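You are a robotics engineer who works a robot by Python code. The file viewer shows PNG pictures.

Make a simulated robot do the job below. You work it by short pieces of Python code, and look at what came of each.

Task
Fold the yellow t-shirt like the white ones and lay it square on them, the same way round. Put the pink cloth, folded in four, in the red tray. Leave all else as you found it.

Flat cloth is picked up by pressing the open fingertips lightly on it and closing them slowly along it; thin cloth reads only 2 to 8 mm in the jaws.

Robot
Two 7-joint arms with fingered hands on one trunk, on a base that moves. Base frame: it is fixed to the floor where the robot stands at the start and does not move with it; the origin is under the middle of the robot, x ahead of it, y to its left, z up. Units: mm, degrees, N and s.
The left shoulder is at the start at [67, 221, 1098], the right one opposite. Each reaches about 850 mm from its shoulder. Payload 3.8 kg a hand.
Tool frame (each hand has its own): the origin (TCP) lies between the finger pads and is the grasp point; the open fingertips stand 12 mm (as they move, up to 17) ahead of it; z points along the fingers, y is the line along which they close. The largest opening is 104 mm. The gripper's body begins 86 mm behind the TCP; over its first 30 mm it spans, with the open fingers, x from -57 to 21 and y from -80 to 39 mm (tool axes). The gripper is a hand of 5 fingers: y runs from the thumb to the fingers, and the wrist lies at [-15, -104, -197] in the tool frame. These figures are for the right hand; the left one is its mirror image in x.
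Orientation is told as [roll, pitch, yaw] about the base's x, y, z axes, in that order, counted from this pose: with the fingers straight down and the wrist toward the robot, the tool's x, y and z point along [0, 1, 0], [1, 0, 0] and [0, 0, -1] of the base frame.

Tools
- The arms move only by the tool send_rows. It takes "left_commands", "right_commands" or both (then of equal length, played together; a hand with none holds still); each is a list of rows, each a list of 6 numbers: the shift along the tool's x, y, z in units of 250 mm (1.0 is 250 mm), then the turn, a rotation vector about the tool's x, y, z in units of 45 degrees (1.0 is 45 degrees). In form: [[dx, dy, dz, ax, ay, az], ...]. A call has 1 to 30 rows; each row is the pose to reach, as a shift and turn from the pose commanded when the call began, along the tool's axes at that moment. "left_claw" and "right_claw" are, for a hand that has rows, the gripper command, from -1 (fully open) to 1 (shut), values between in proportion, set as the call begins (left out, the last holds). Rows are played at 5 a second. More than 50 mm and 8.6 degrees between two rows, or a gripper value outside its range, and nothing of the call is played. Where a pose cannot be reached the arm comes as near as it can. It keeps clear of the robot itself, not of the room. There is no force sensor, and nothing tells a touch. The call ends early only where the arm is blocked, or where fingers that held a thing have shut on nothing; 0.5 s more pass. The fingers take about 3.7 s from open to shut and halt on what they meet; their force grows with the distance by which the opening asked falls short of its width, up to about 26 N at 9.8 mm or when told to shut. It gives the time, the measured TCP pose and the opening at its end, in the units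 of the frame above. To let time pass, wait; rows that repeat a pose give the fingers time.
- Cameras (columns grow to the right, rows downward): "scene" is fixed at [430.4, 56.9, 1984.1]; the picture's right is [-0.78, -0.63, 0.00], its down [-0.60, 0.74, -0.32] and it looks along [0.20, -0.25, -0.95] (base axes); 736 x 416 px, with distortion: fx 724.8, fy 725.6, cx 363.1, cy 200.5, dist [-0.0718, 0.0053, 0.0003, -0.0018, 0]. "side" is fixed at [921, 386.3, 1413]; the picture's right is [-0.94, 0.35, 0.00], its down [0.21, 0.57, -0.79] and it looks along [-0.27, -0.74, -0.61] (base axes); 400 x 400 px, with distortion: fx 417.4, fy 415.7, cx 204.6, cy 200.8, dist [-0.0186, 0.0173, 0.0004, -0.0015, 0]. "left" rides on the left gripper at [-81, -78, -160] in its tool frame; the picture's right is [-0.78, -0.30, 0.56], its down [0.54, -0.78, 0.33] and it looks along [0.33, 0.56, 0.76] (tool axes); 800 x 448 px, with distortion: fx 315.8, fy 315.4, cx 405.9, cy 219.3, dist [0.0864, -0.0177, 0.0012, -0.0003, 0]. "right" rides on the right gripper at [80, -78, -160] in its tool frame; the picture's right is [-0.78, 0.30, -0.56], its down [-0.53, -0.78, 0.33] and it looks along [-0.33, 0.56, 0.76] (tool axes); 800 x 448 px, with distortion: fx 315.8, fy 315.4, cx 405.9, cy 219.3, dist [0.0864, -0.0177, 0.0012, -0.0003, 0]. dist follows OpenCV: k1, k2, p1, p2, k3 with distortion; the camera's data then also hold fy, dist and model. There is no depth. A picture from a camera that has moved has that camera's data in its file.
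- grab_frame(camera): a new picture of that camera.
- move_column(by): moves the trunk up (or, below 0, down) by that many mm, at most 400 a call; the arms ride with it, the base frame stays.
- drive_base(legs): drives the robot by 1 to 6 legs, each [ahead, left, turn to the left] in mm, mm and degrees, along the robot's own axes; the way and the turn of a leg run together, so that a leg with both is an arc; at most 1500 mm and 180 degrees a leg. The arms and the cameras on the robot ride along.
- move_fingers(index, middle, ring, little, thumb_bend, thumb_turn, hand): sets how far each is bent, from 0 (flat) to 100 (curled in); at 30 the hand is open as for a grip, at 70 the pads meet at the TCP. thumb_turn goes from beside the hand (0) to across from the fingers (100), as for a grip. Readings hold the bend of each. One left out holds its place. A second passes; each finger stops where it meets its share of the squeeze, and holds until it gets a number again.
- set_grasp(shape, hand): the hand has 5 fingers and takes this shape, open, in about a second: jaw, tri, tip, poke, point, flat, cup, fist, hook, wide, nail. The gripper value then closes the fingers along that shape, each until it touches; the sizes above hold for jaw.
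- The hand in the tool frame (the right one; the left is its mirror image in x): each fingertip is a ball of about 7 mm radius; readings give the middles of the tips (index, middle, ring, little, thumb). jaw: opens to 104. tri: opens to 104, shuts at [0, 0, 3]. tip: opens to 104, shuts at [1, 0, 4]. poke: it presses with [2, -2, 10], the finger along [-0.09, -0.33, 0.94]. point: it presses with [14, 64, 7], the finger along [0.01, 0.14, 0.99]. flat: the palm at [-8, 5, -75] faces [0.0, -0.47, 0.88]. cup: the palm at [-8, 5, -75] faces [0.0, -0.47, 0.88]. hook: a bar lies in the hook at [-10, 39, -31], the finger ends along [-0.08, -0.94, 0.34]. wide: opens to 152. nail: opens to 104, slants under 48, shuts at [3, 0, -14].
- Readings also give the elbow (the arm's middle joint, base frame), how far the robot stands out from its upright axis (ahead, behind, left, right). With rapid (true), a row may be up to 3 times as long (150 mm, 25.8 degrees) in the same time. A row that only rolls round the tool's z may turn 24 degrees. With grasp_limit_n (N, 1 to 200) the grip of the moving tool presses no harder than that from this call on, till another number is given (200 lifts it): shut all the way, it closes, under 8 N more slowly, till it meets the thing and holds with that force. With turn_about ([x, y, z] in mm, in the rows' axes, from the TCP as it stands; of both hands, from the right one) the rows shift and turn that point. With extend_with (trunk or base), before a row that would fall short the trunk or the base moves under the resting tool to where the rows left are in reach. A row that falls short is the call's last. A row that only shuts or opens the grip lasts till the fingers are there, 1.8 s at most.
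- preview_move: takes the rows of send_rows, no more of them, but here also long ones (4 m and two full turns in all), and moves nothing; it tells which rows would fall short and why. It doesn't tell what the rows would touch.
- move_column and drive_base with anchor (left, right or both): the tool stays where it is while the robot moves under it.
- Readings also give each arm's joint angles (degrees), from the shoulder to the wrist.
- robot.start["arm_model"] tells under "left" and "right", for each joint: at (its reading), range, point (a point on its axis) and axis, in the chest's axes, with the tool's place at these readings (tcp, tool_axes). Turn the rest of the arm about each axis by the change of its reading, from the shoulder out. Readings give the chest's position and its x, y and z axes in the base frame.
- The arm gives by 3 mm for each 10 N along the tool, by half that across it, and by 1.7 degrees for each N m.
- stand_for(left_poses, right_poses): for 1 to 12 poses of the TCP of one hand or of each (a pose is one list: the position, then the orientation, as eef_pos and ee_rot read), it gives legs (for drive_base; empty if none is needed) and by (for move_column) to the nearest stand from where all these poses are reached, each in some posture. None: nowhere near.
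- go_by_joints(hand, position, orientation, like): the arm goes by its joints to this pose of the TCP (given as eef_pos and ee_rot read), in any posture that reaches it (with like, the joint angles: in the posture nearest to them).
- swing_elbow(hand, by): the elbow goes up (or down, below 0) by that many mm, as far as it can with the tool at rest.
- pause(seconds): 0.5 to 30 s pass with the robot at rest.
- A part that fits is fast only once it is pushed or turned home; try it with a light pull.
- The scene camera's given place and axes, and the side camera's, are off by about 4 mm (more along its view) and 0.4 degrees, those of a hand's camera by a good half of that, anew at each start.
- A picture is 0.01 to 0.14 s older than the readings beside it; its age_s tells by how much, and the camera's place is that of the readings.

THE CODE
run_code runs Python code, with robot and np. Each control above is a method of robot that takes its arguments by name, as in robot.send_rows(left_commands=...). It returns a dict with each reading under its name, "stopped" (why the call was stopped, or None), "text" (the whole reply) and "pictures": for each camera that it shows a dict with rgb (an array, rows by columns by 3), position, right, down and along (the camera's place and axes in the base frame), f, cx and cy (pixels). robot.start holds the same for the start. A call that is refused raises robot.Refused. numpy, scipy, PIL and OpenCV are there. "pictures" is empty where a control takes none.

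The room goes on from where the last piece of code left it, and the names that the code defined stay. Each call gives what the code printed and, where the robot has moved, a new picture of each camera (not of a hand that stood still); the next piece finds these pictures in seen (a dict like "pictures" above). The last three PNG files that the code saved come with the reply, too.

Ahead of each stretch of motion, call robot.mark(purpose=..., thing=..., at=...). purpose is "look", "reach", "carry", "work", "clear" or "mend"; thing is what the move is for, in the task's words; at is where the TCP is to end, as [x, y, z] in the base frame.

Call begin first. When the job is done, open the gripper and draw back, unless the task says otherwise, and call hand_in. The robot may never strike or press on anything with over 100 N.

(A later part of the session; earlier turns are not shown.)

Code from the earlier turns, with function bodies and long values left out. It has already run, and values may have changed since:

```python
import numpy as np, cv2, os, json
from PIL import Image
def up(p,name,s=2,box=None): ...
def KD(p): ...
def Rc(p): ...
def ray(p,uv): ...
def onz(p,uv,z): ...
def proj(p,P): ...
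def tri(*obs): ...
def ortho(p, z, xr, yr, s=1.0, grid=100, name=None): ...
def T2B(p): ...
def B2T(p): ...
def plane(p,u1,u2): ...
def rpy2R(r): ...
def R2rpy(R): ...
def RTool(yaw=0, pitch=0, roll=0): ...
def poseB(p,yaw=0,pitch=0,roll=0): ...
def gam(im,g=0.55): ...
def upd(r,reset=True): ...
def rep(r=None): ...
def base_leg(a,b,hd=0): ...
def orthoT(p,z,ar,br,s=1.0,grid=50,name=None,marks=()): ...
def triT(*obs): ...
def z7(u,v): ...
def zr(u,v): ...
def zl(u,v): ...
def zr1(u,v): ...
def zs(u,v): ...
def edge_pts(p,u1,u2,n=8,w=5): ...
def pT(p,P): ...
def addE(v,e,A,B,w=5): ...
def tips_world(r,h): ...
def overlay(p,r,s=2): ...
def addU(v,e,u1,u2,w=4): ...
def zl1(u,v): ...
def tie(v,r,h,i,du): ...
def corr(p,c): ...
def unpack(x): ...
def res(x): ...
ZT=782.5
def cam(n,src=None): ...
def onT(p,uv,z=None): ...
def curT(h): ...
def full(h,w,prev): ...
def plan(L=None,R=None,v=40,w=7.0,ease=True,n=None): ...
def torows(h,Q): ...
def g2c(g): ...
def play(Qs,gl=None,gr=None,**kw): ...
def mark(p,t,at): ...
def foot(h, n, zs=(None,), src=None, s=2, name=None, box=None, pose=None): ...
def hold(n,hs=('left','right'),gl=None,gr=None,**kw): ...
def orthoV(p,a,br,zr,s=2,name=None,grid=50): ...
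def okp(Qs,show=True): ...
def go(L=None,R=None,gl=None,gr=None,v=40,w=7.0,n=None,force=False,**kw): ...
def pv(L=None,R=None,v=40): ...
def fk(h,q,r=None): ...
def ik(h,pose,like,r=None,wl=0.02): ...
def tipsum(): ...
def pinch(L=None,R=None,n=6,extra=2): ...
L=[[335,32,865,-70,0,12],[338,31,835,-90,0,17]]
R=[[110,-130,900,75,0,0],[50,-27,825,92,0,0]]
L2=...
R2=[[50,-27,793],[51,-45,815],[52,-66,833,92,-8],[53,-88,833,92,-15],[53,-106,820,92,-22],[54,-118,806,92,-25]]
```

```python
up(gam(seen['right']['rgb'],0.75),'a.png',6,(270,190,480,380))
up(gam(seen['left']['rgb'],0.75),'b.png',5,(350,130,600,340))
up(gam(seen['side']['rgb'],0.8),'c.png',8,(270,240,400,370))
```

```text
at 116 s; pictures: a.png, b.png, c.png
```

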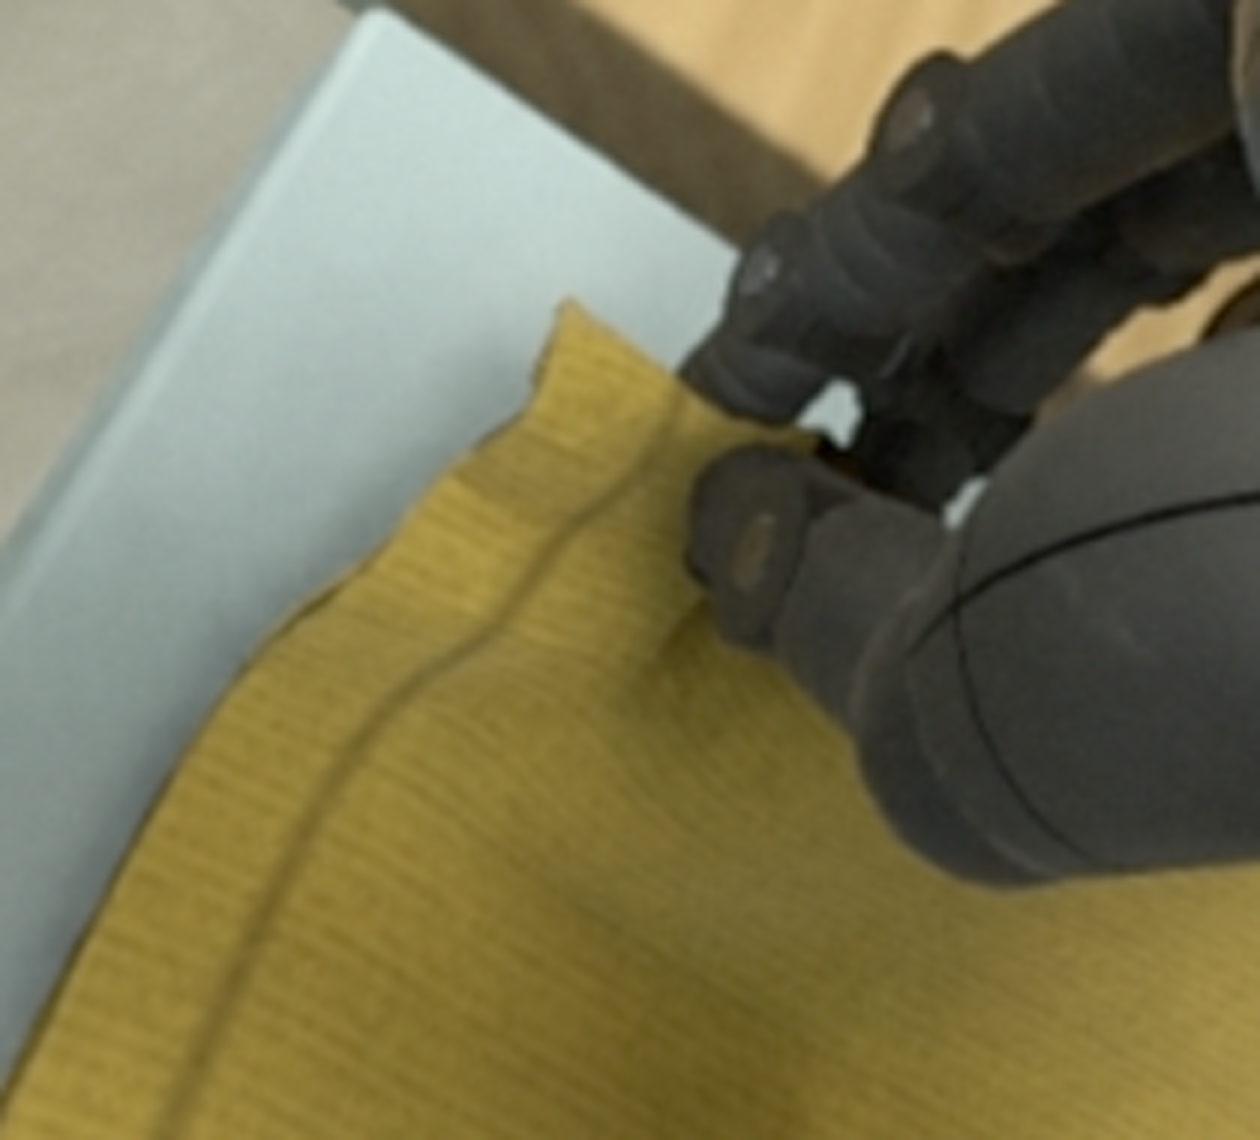

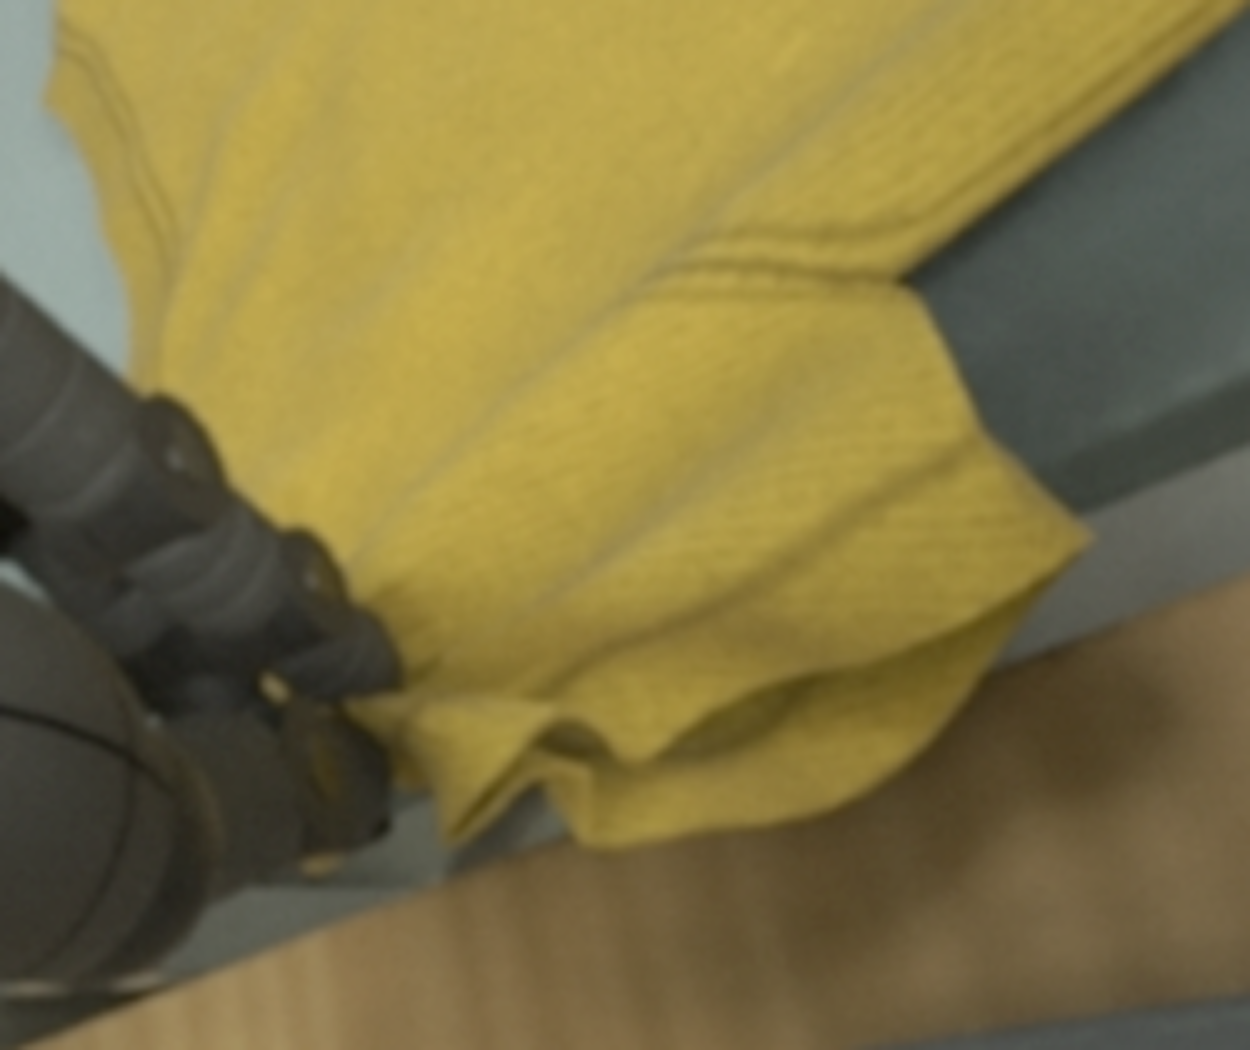

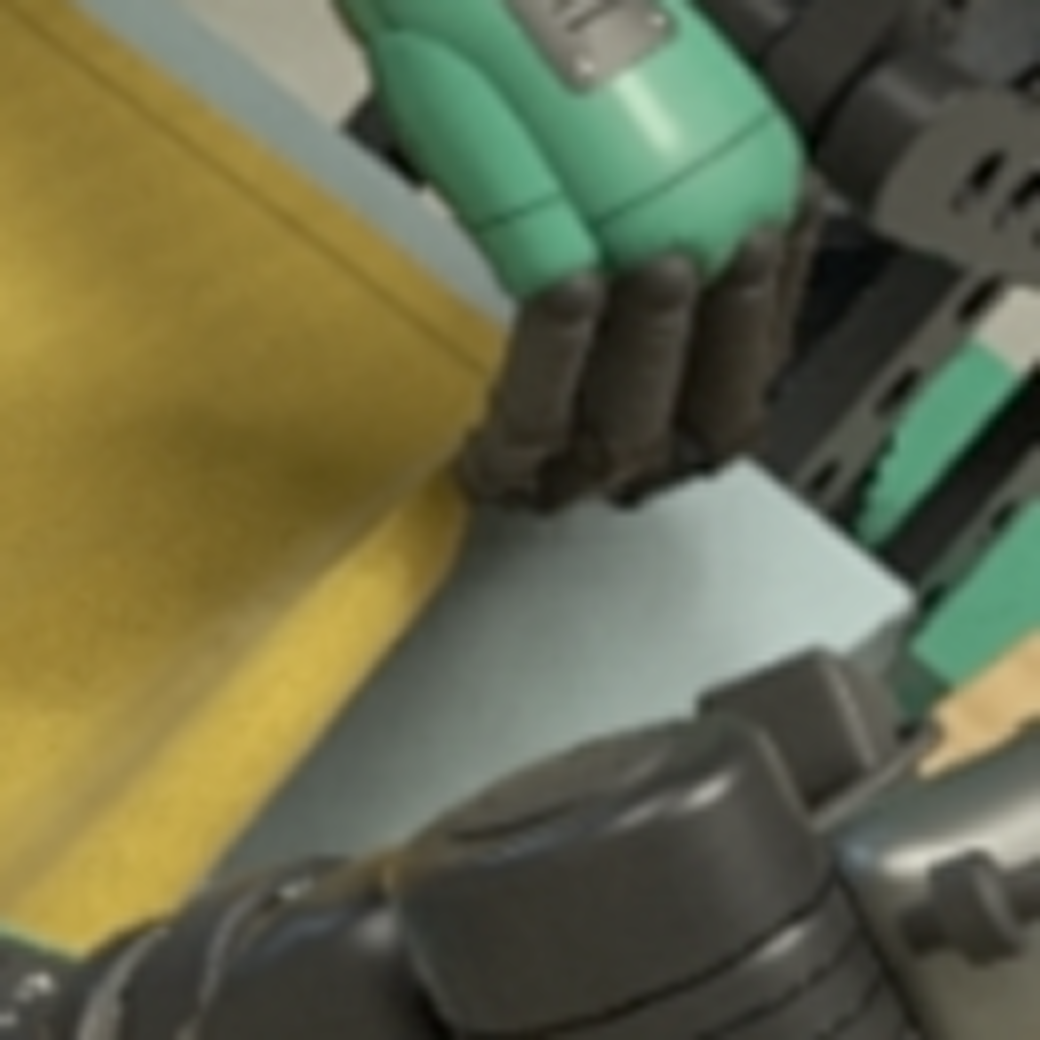

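```python
L=[[358,-10,882,-70,0,10],[365,-55,895,-58,0,6],[370,-105,878,-46,4,2],[373,-138,845,-38,8,0]]
R=[[52,-66,836,92,-8],[52,-80,840,92,-12],[53,-102,834,92,-18],[54,-120,821,92,-22]]
go(L,R,v=22); rep(); tipsum()
```

```text
t 118.8 stopped None base T [-315. -235.] 0.0 chest [-299. -237. 1148.] trunk [-221.0, 236.0]
  left [ 373.4 -138.3  844.4] ypr [-37.8   7.8   0.3] gap 0.0 elbow [  28.   45. 1135.] q [99, 18, -112, 48, 112, -46, -13]
  right [  55.1 -120.   821.5] ypr [ 91.9 -21.9  -0.2] gap 1.9 elbow [ -92. -572.  930.] q [44, 28, -61, 108, 77, -49, -39]
   left idx-thumb 14.1 mid-thumb 10.9 dz -0.6 [66.0, 72.0, 72.0, 72.0, 70.0, 100.0]
   right idx-thumb 13.0 mid-thumb 14.6 dz 0.5 [65.0, 71.0, 71.0, 71.0, 71.0, 100.0]
at 119 s; pictures: scene, right, left, side
```

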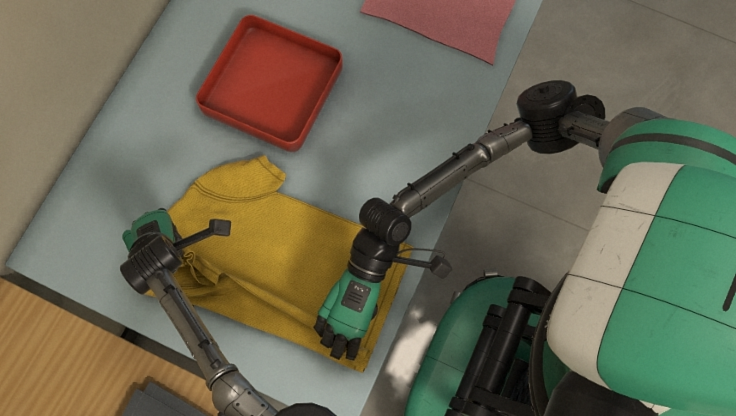

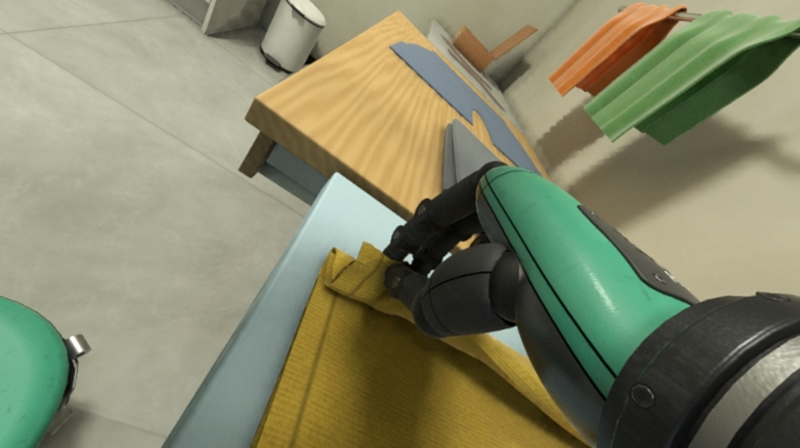

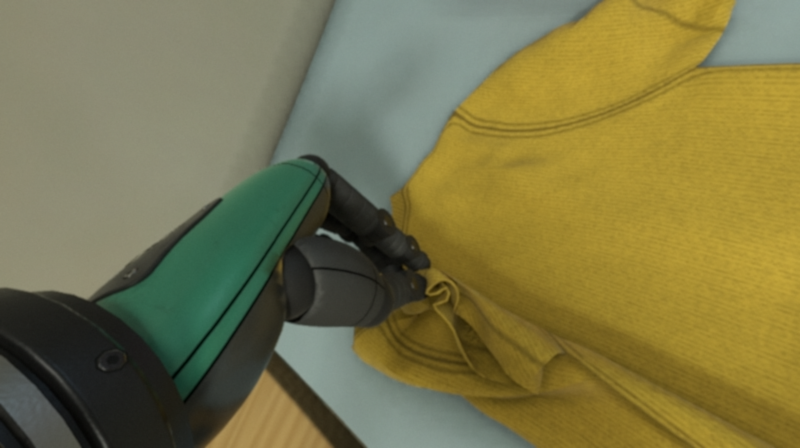

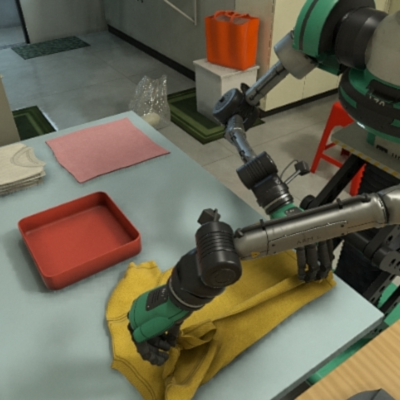

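```python
P11=dict(seen)
orthoT(cam('scene'),ZT+10,(-10,500),(-400,30),2.2,name='a.png')
up(gam(seen['left']['rgb'],0.8),'b.png',4,(330,180,680,448))
up(gam(seen['side']['rgb'],0.8),'c.png',5,(100,230,360,400))
```

```text
at 119 s; pictures: a.png, b.png, c.png
```

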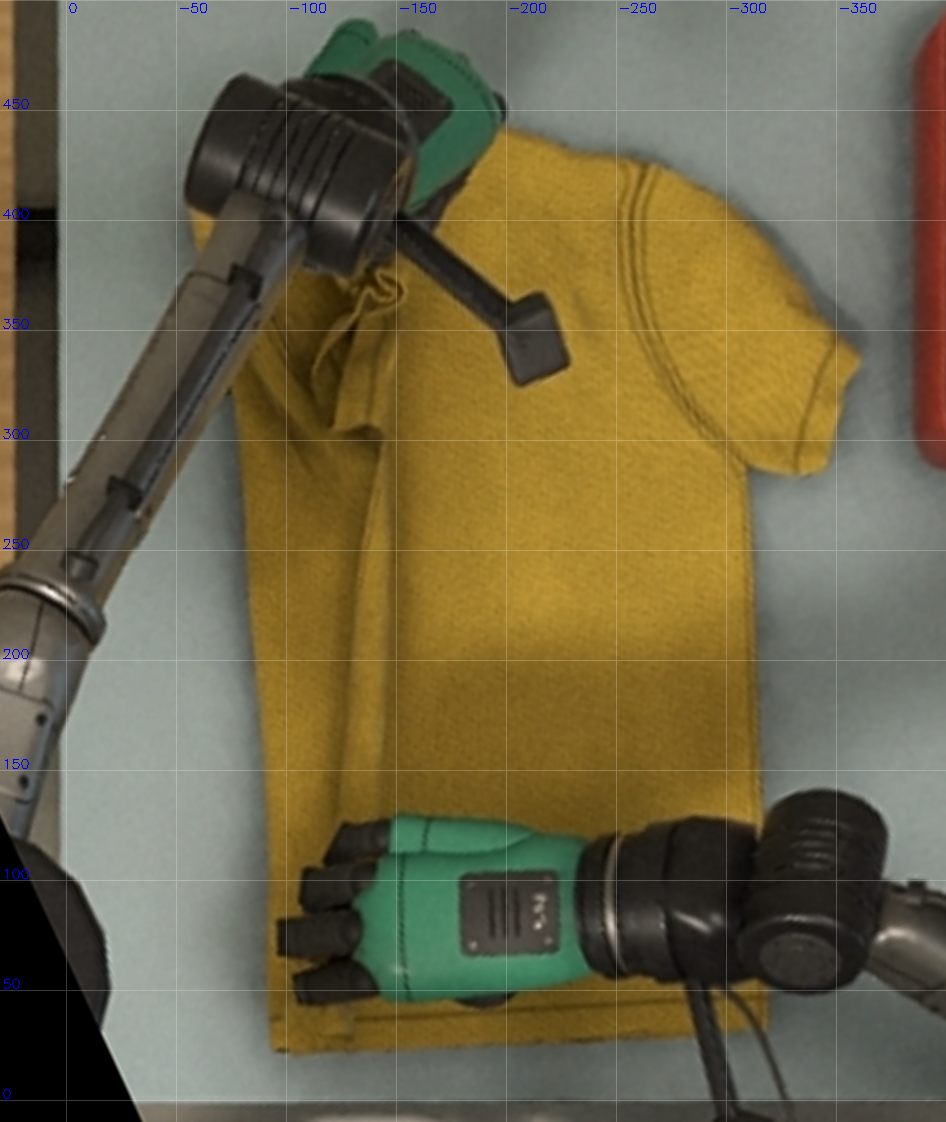

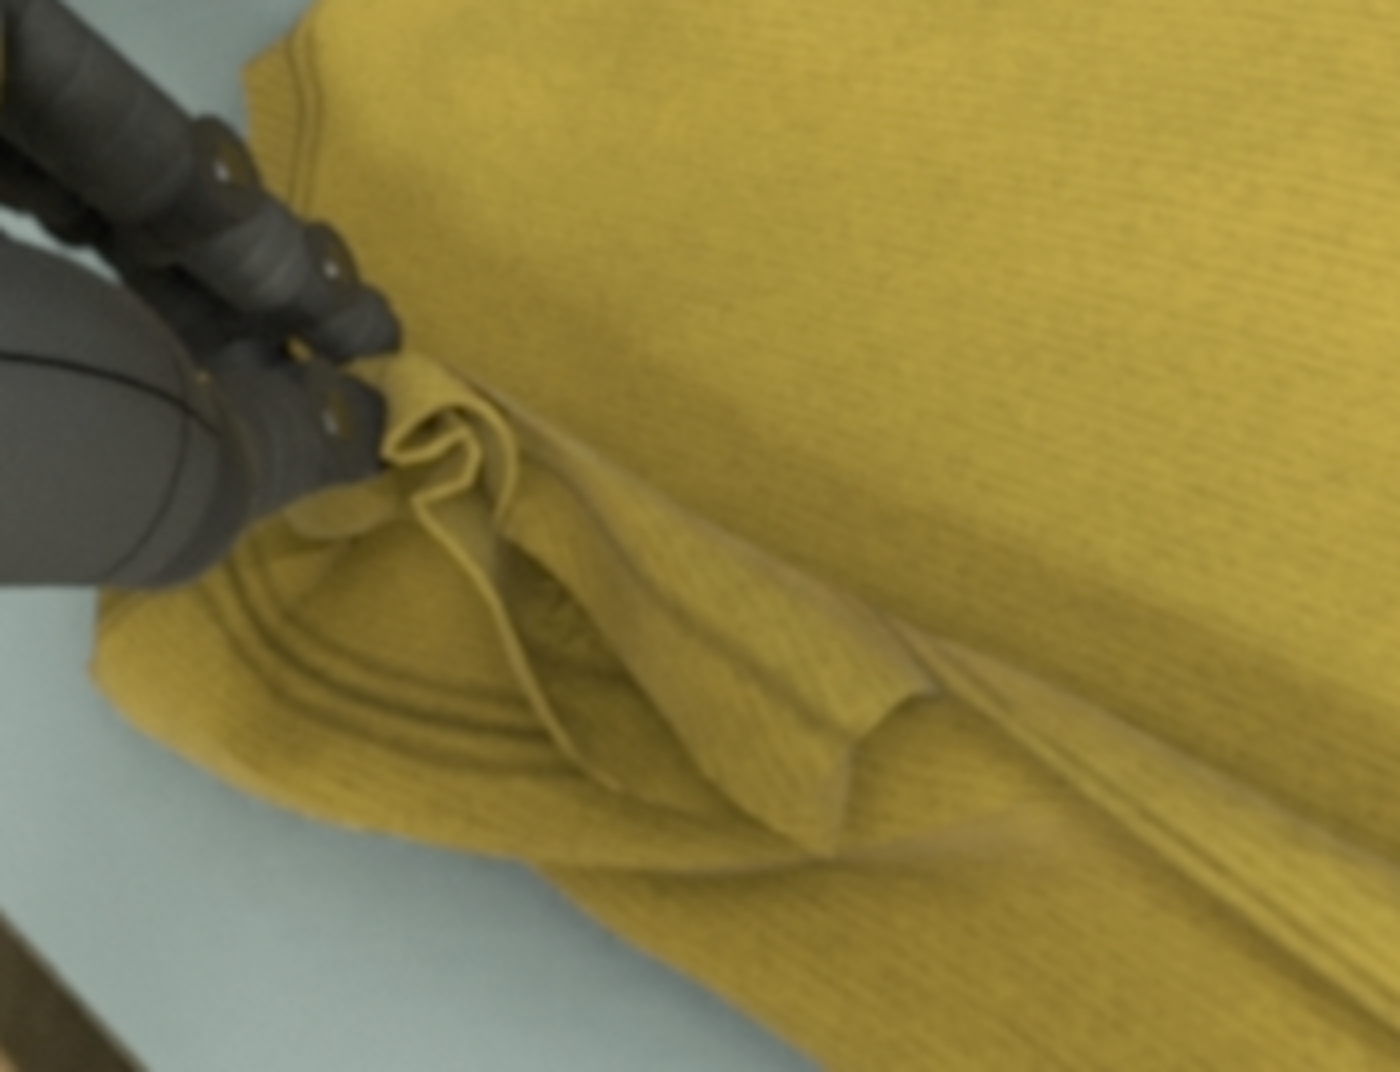

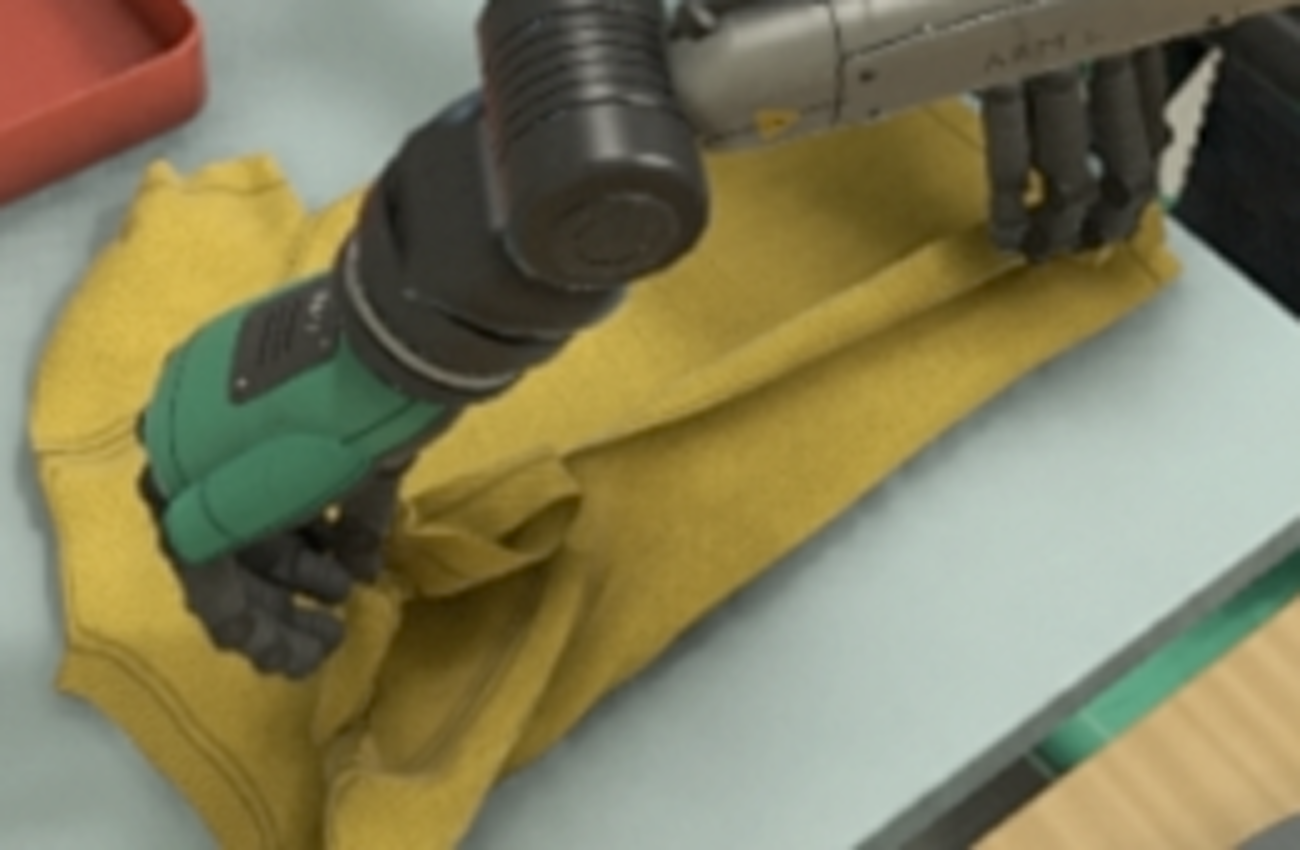

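```python
go([[388,-132,835,-30,8,0]],[[54,-86,826,92,-28]],v=12); rep(); tipsum()
ps=robot.grab_frame(camera='scene')['pictures']; orthoT(cam('scene',ps),ZT+10,(-10,500),(-400,30),2.2,name='a.png')
```

```text
t 120.1 stopped None base T [-315. -235.] 0.0 chest [-298. -237. 1148.] trunk [-221.0, 236.0]
  left [ 388.2 -132.5  833.7] ypr [-29.9   8.2  -0.3] gap 0.0 elbow [  31.   28. 1125.] q [97, 14, -113, 41, 111, -46, -7]
  right [ 55.3 -86.6 826. ] ypr [ 91.9 -28.1  -0.1] gap 1.9 elbow [ -95. -550.  918.] q [42, 24, -60, 104, 80, -45, -44]
   left idx-thumb 14.1 mid-thumb 10.9 dz -1.3 [66.0, 72.0, 72.0, 72.0, 70.0, 100.0]
   right idx-thumb 13.0 mid-thumb 14.6 dz 0.0 [65.0, 71.0, 71.0, 71.0, 71.0, 100.0]
at 120 s; pictures: scene, right, left, side, a.png
```

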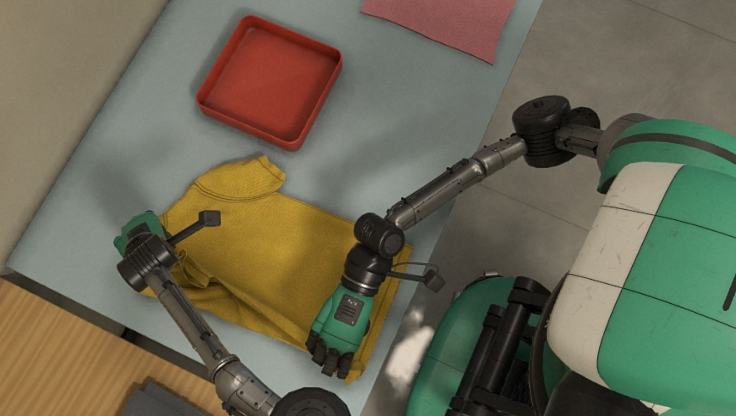

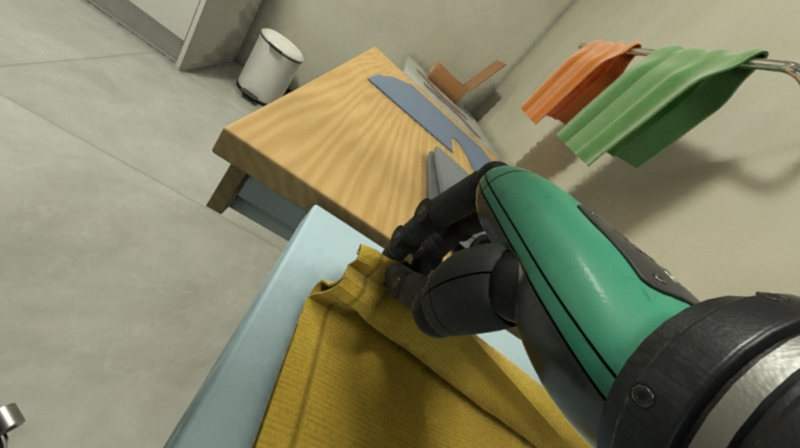

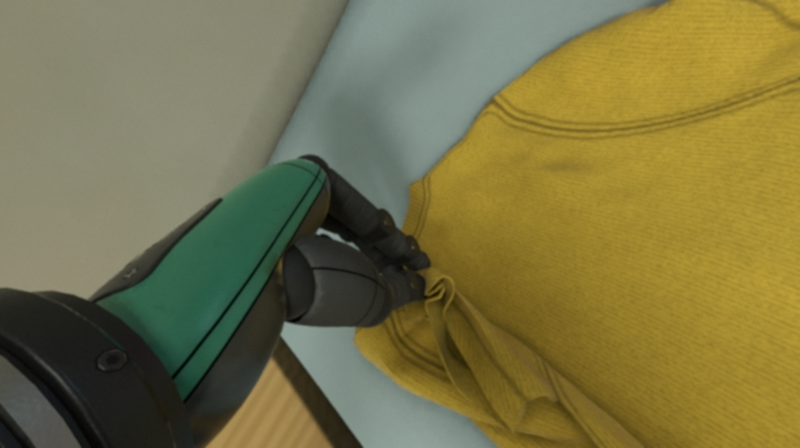

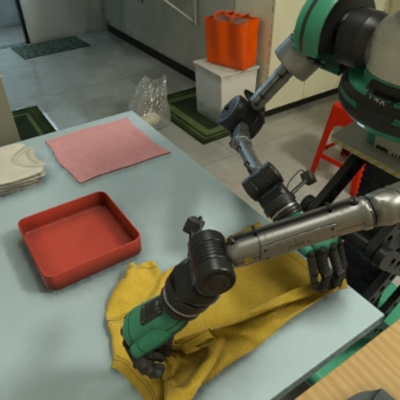

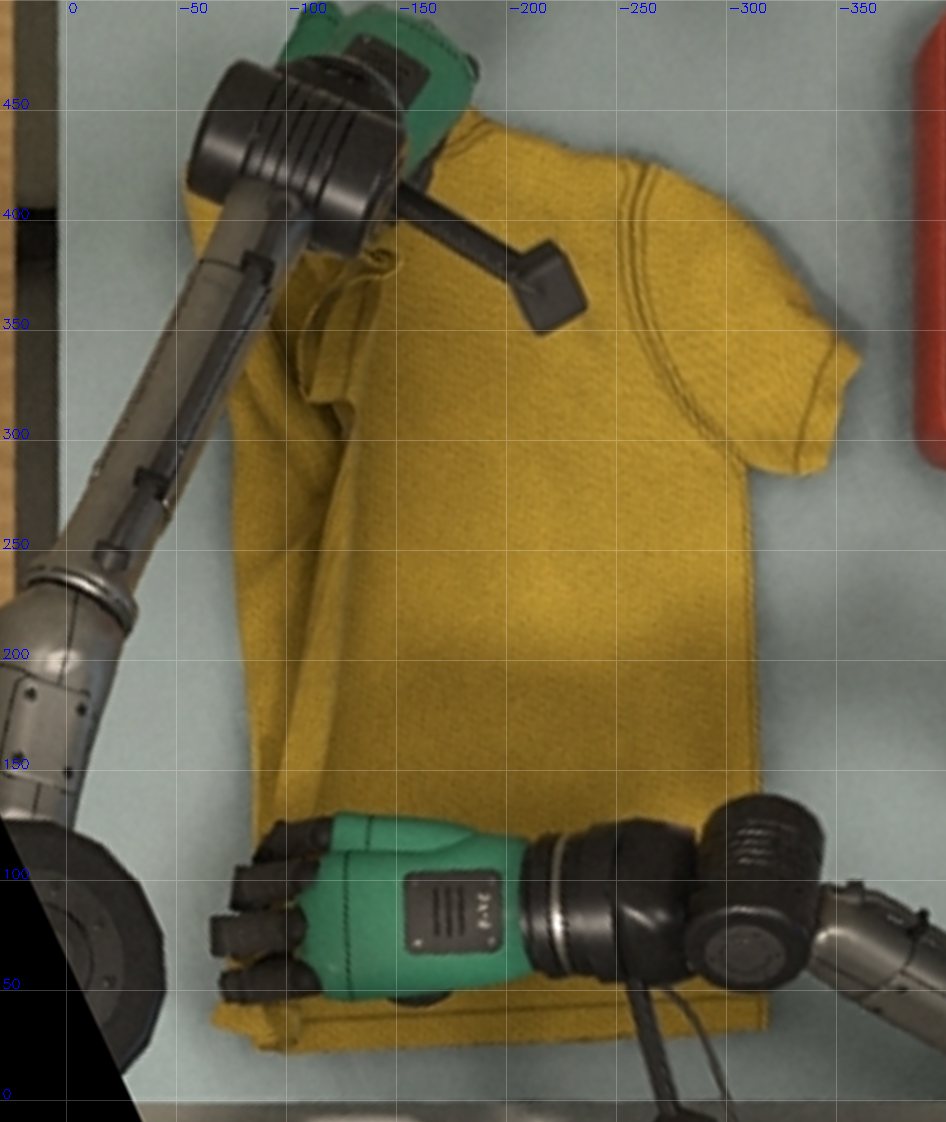

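```python
go([[386,-122,826,-30,8,0]],[[53,-68,822,92,-22]],v=10)
go([[386,-124,818,-30,8,0]],[[53,-76,810,92,-18]],v=8); rep(); tipsum()
ps=robot.grab_frame(camera='scene')['pictures']; orthoT(cam('scene',ps),ZT+10,(-10,500),(-400,30),2.2,name='a.png')
pr=robot.grab_frame(camera='right')['pictures']; up(gam(pr['right']['rgb'],0.75),'b.png',5,(260,190,500,400))
```

```text
t 122.4 stopped None base T [-315. -235.] 0.0 chest [-298. -237. 1148.] trunk [-221.0, 236.0]
  left [ 385.4 -123.6  817.2] ypr [-29.9   8.2  -0.2] gap 0.0 elbow [  30.   32. 1121.] q [97, 15, -115, 42, 113, -43, -8]
  right [ 53.7 -76.8 810.4] ypr [ 91.8 -18.    0. ] gap 1.9 elbow [ -72. -529.  927.] q [47, 19, -65, 102, 69, -51, -32]
   left idx-thumb 14.1 mid-thumb 10.9 dz -0.8 [66.0, 72.0, 72.0, 72.0, 70.0, 100.0]
   right idx-thumb 13.0 mid-thumb 14.6 dz 0.4 [65.0, 71.0, 71.0, 71.0, 71.0, 100.0]
at 122 s; pictures: scene, right, left, side, a.png, b.png
```

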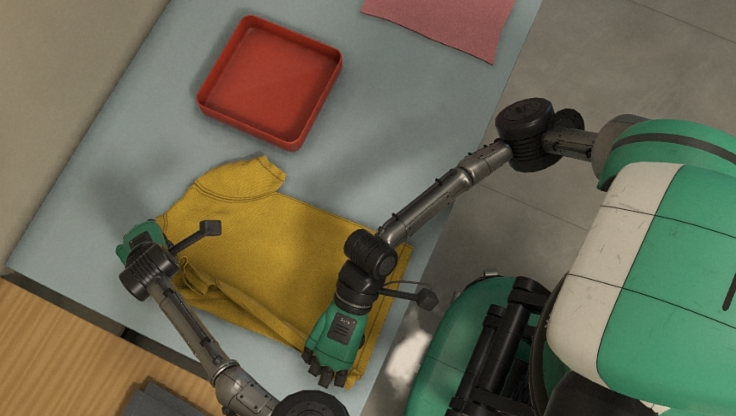

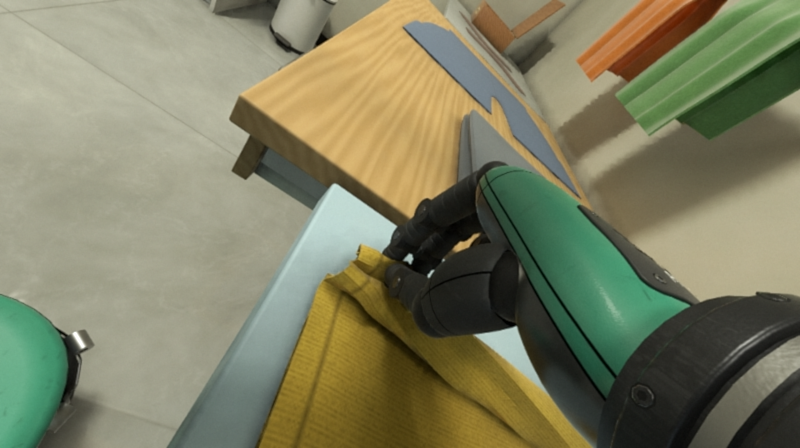

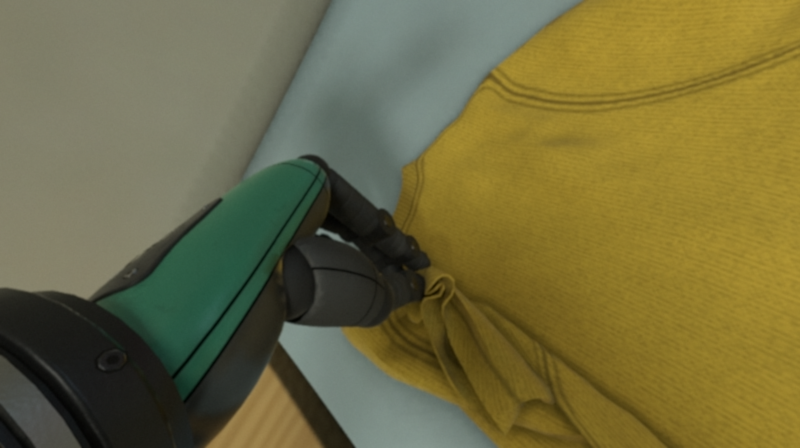

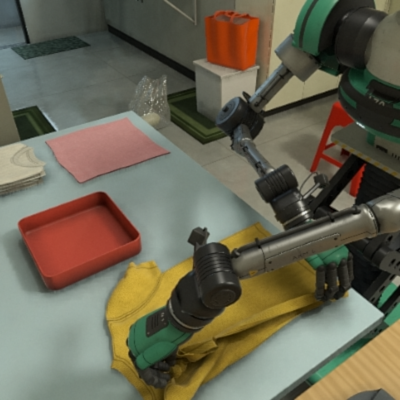

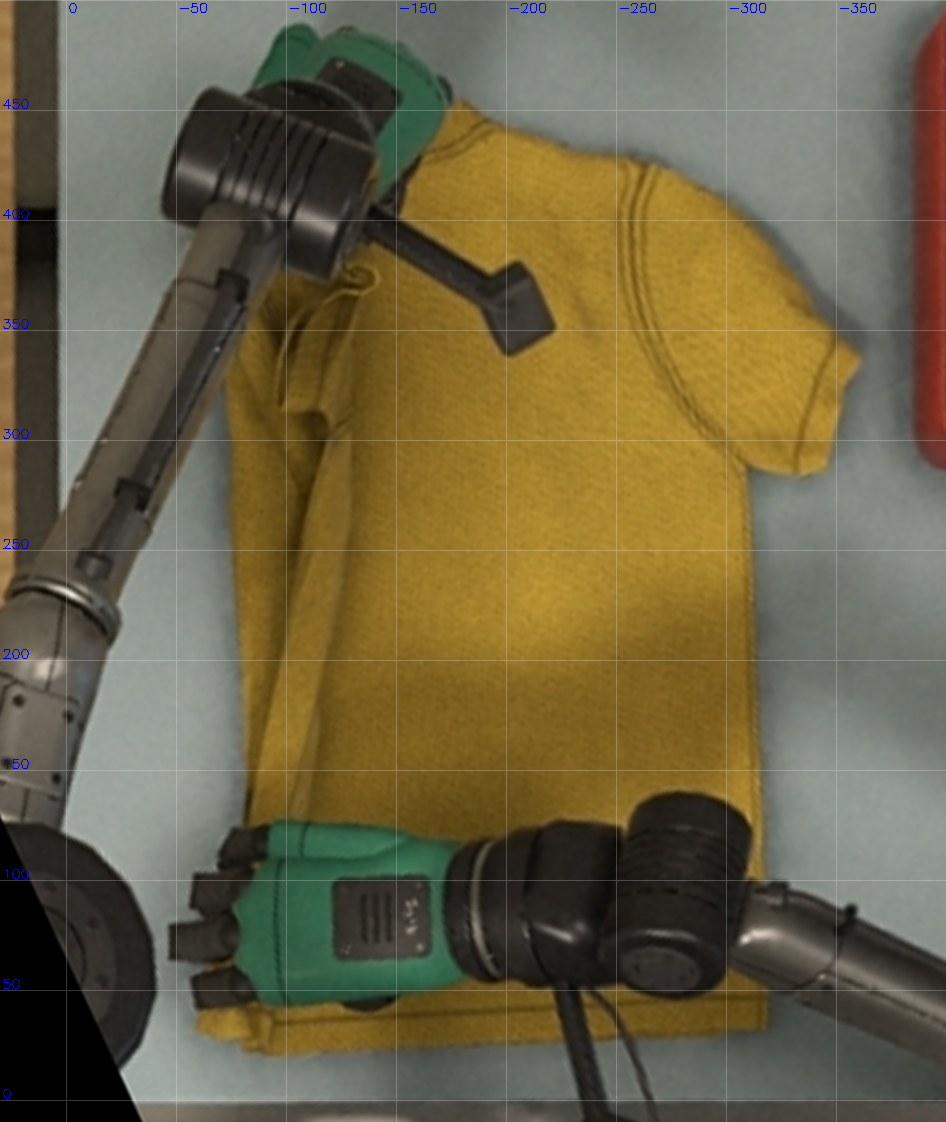

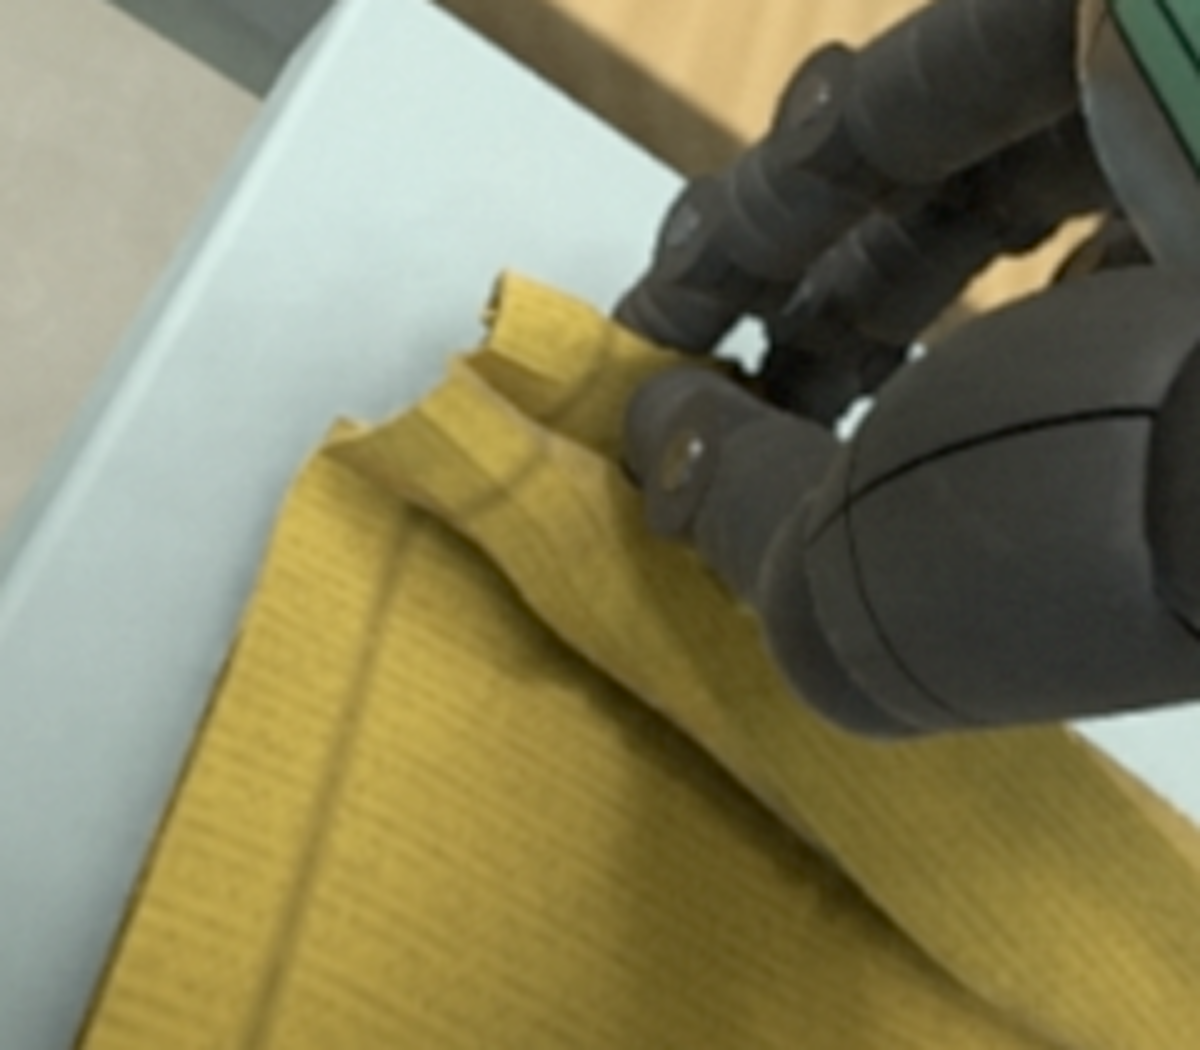

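```python
mark('mend','yellow t-shirt left side',[384,-122,818])
L=[[378,-85,845,-40,4,2],[368,-35,840,-50,0,5],[374,-65,858,-44,2,3],[380,-100,846,-36,6,0],[384,-122,820,-30,8,0]]
R=[[51,-55,815,92,-10],[49,-27,806,92,-5],[51,-48,818,92,-12],[52,-66,818,92,-18],[53,-79,810,92,-22]]
go(L,R,v=18); rep(); tipsum()
ps=robot.grab_frame(camera='scene')['pictures']; orthoT(cam('scene',ps),ZT+10,(-10,500),(-400,30),2.2,name='a.png')
pr=robot.grab_frame(camera='right')['pictures']; up(gam(pr['right']['rgb'],0.75),'b.png',4,(260,190,600,448))
```

```text
t 125.4 stopped None base T [-315. -235.] 0.0 chest [-299. -237. 1148.] trunk [-221.0, 236.0]
  left [ 384.4 -122.   819. ] ypr [-30.    8.    0.2] gap 0.0 elbow [  30.   36. 1124.] q [97, 15, -116, 43, 112, -43, -7]
  right [ 53.3 -79.2 810.4] ypr [ 91.8 -22.2   0. ] gap 1.9 elbow [ -84. -538.  921.] q [44, 21, -63, 102, 73, -48, -37]
   left idx-thumb 14.1 mid-thumb 10.9 dz -1.0 [66.0, 72.0, 72.0, 72.0, 70.0, 100.0]
   right idx-thumb 13.0 mid-thumb 14.6 dz 0.4 [65.0, 71.0, 71.0, 71.0, 71.0, 100.0]
at 126 s; pictures: scene, right, side, a.png, b.png
```

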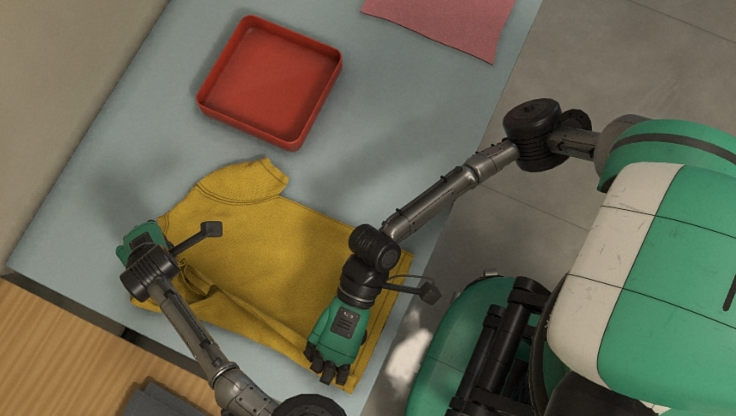

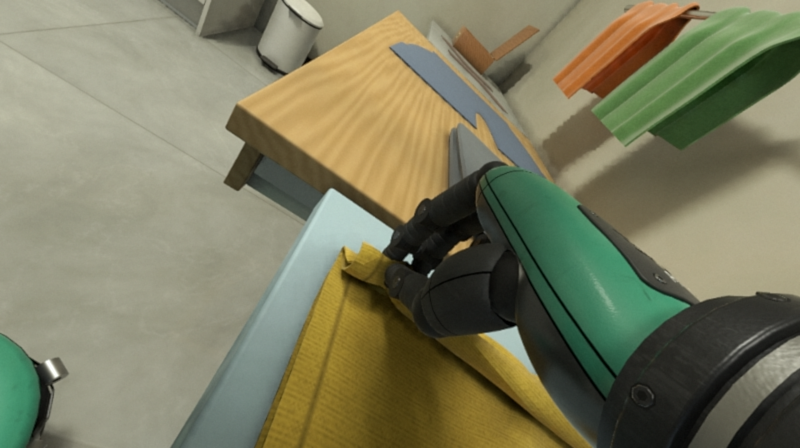

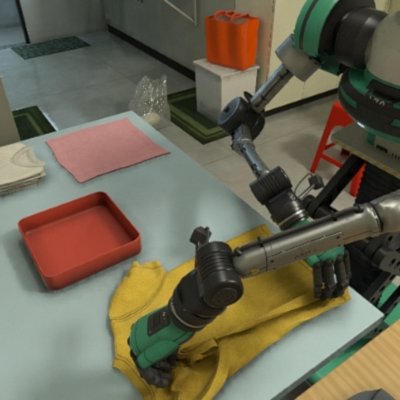

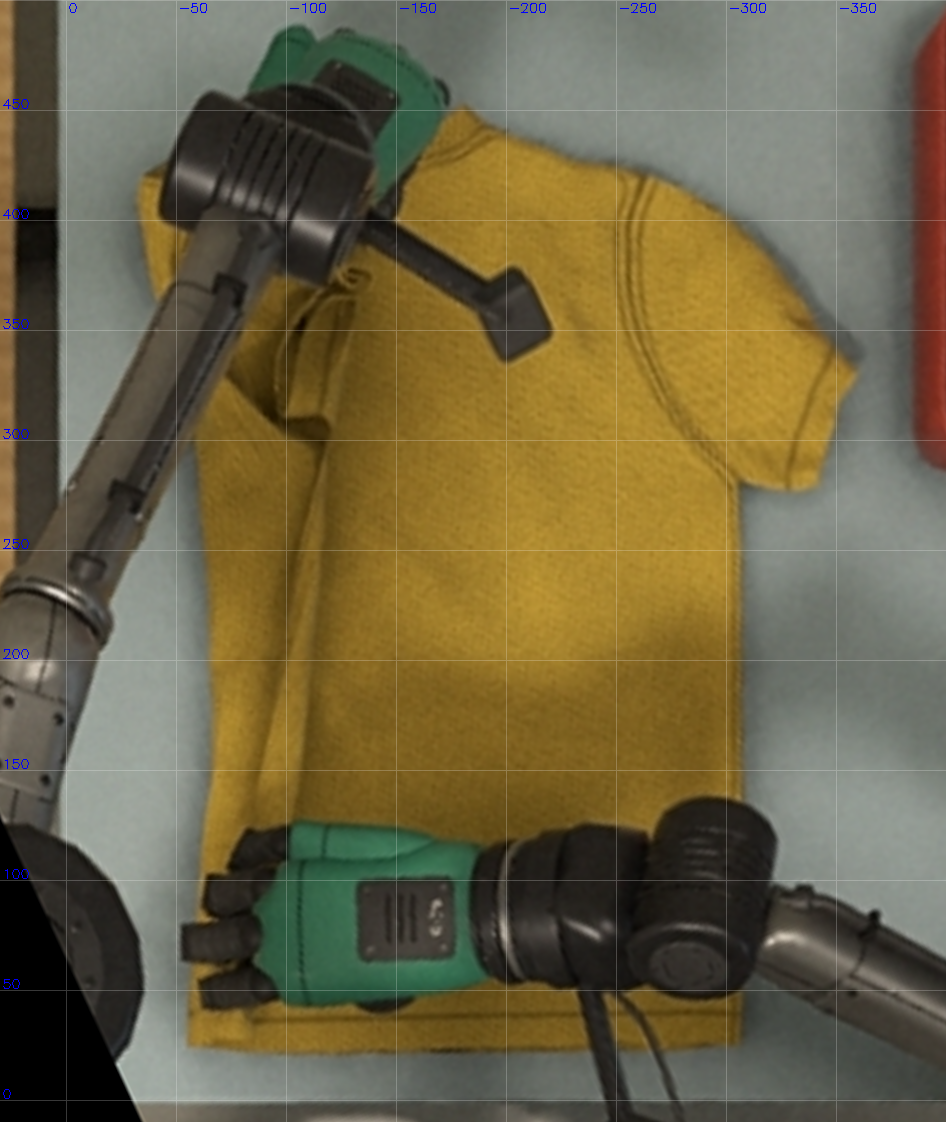

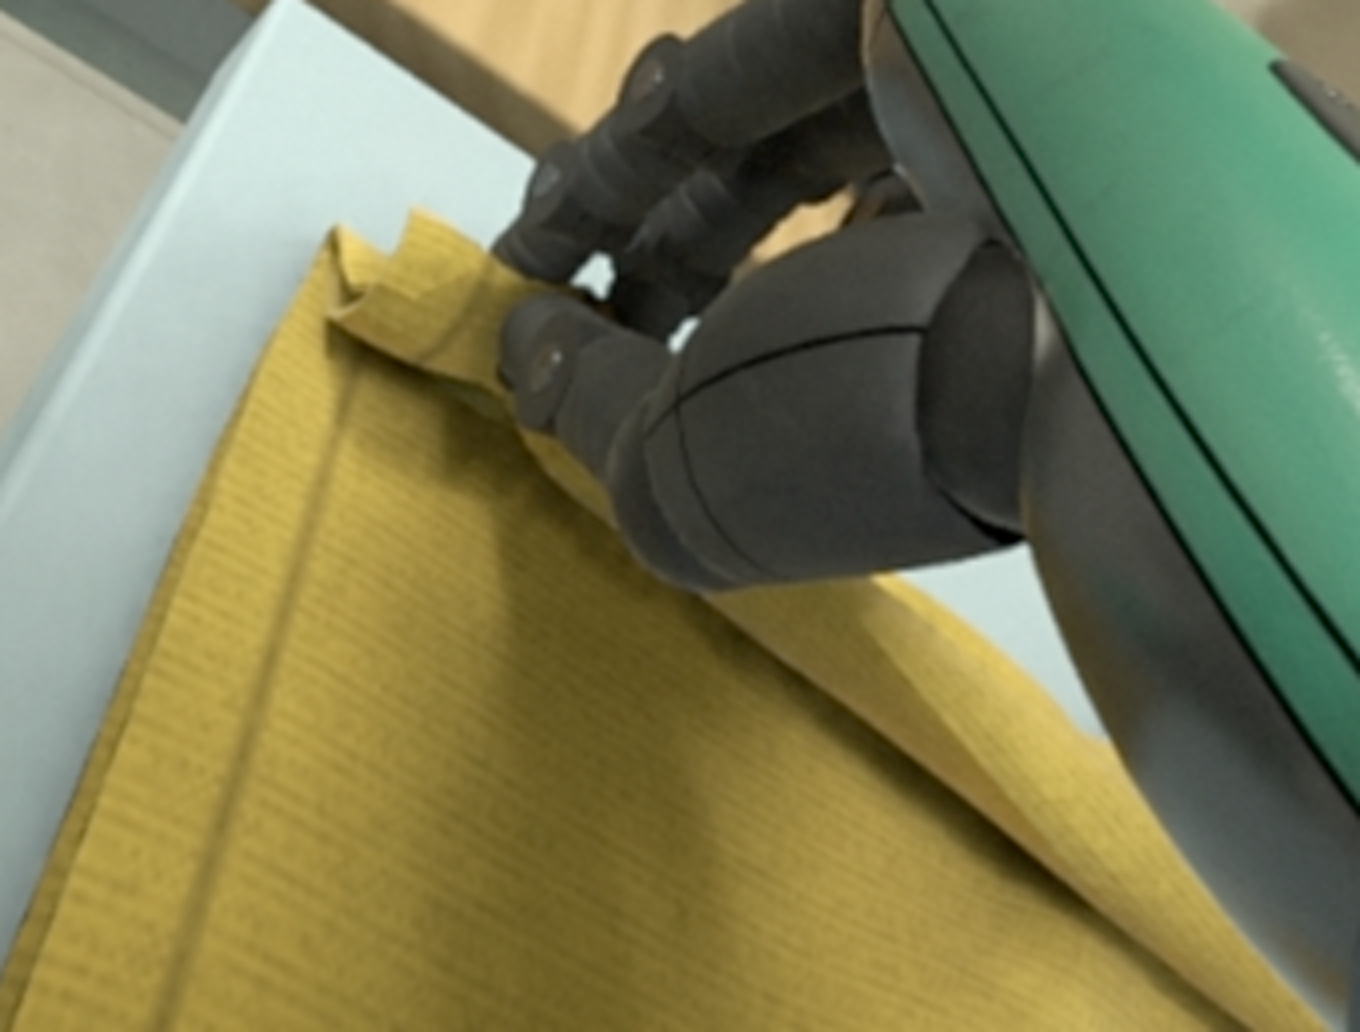

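```python
mark('work','yellow t-shirt left side',[55,-145,808])
Q=plan(None,[[53,-100,811,92,-14],[54,-125,810,92,-8],[55,-148,808,92,-5]],n=11,ease=False)
Q={h:np.vstack([np.tile(curT(h),(1,1)),q]) for h,q in Q.items()}
if okp(Q): play(Q,gr=44)
go(None,[[55,-165,835,92,0],[70,-230,890,80,0]],v=[18,35]); rep(); tipsum()
ps=robot.grab_frame(camera='scene')['pictures']; orthoT(cam('scene',ps),ZT+10,(-10,500),(-400,30),2.2,name='a.png')
pr=robot.grab_frame(camera='left')['pictures']; up(gam(pr['left']['rgb'],0.8),'b.png',3,(300,150,800,448))
```

```text
t 130.9 stopped None base T [-315. -235.] 0.0 chest [-299. -237. 1148.] trunk [-221.0, 236.0]
  left [ 384.3 -122.1  819.2] ypr [-30.    7.9   0.2] gap 0.0 elbow [  29.   37. 1124.] q [97, 16, -116, 44, 112, -43, -7]
  right [  70.3 -230.2  890.7] ypr [79.8 -0.2 -0.1] gap 43.3 elbow [ -67. -621.  992.] q [56, 39, -57, 122, 71, -73, -10]
   left idx-thumb 14.1 mid-thumb 10.9 dz -0.8 [66.0, 72.0, 72.0, 72.0, 70.0, 100.0]
   right idx-thumb 59.9 mid-thumb 60.9 dz 0.7 [53.0, 53.0, 53.0, 53.0, 54.0, 100.0]
at 131 s; pictures: scene, right, side, a.png, b.png
```

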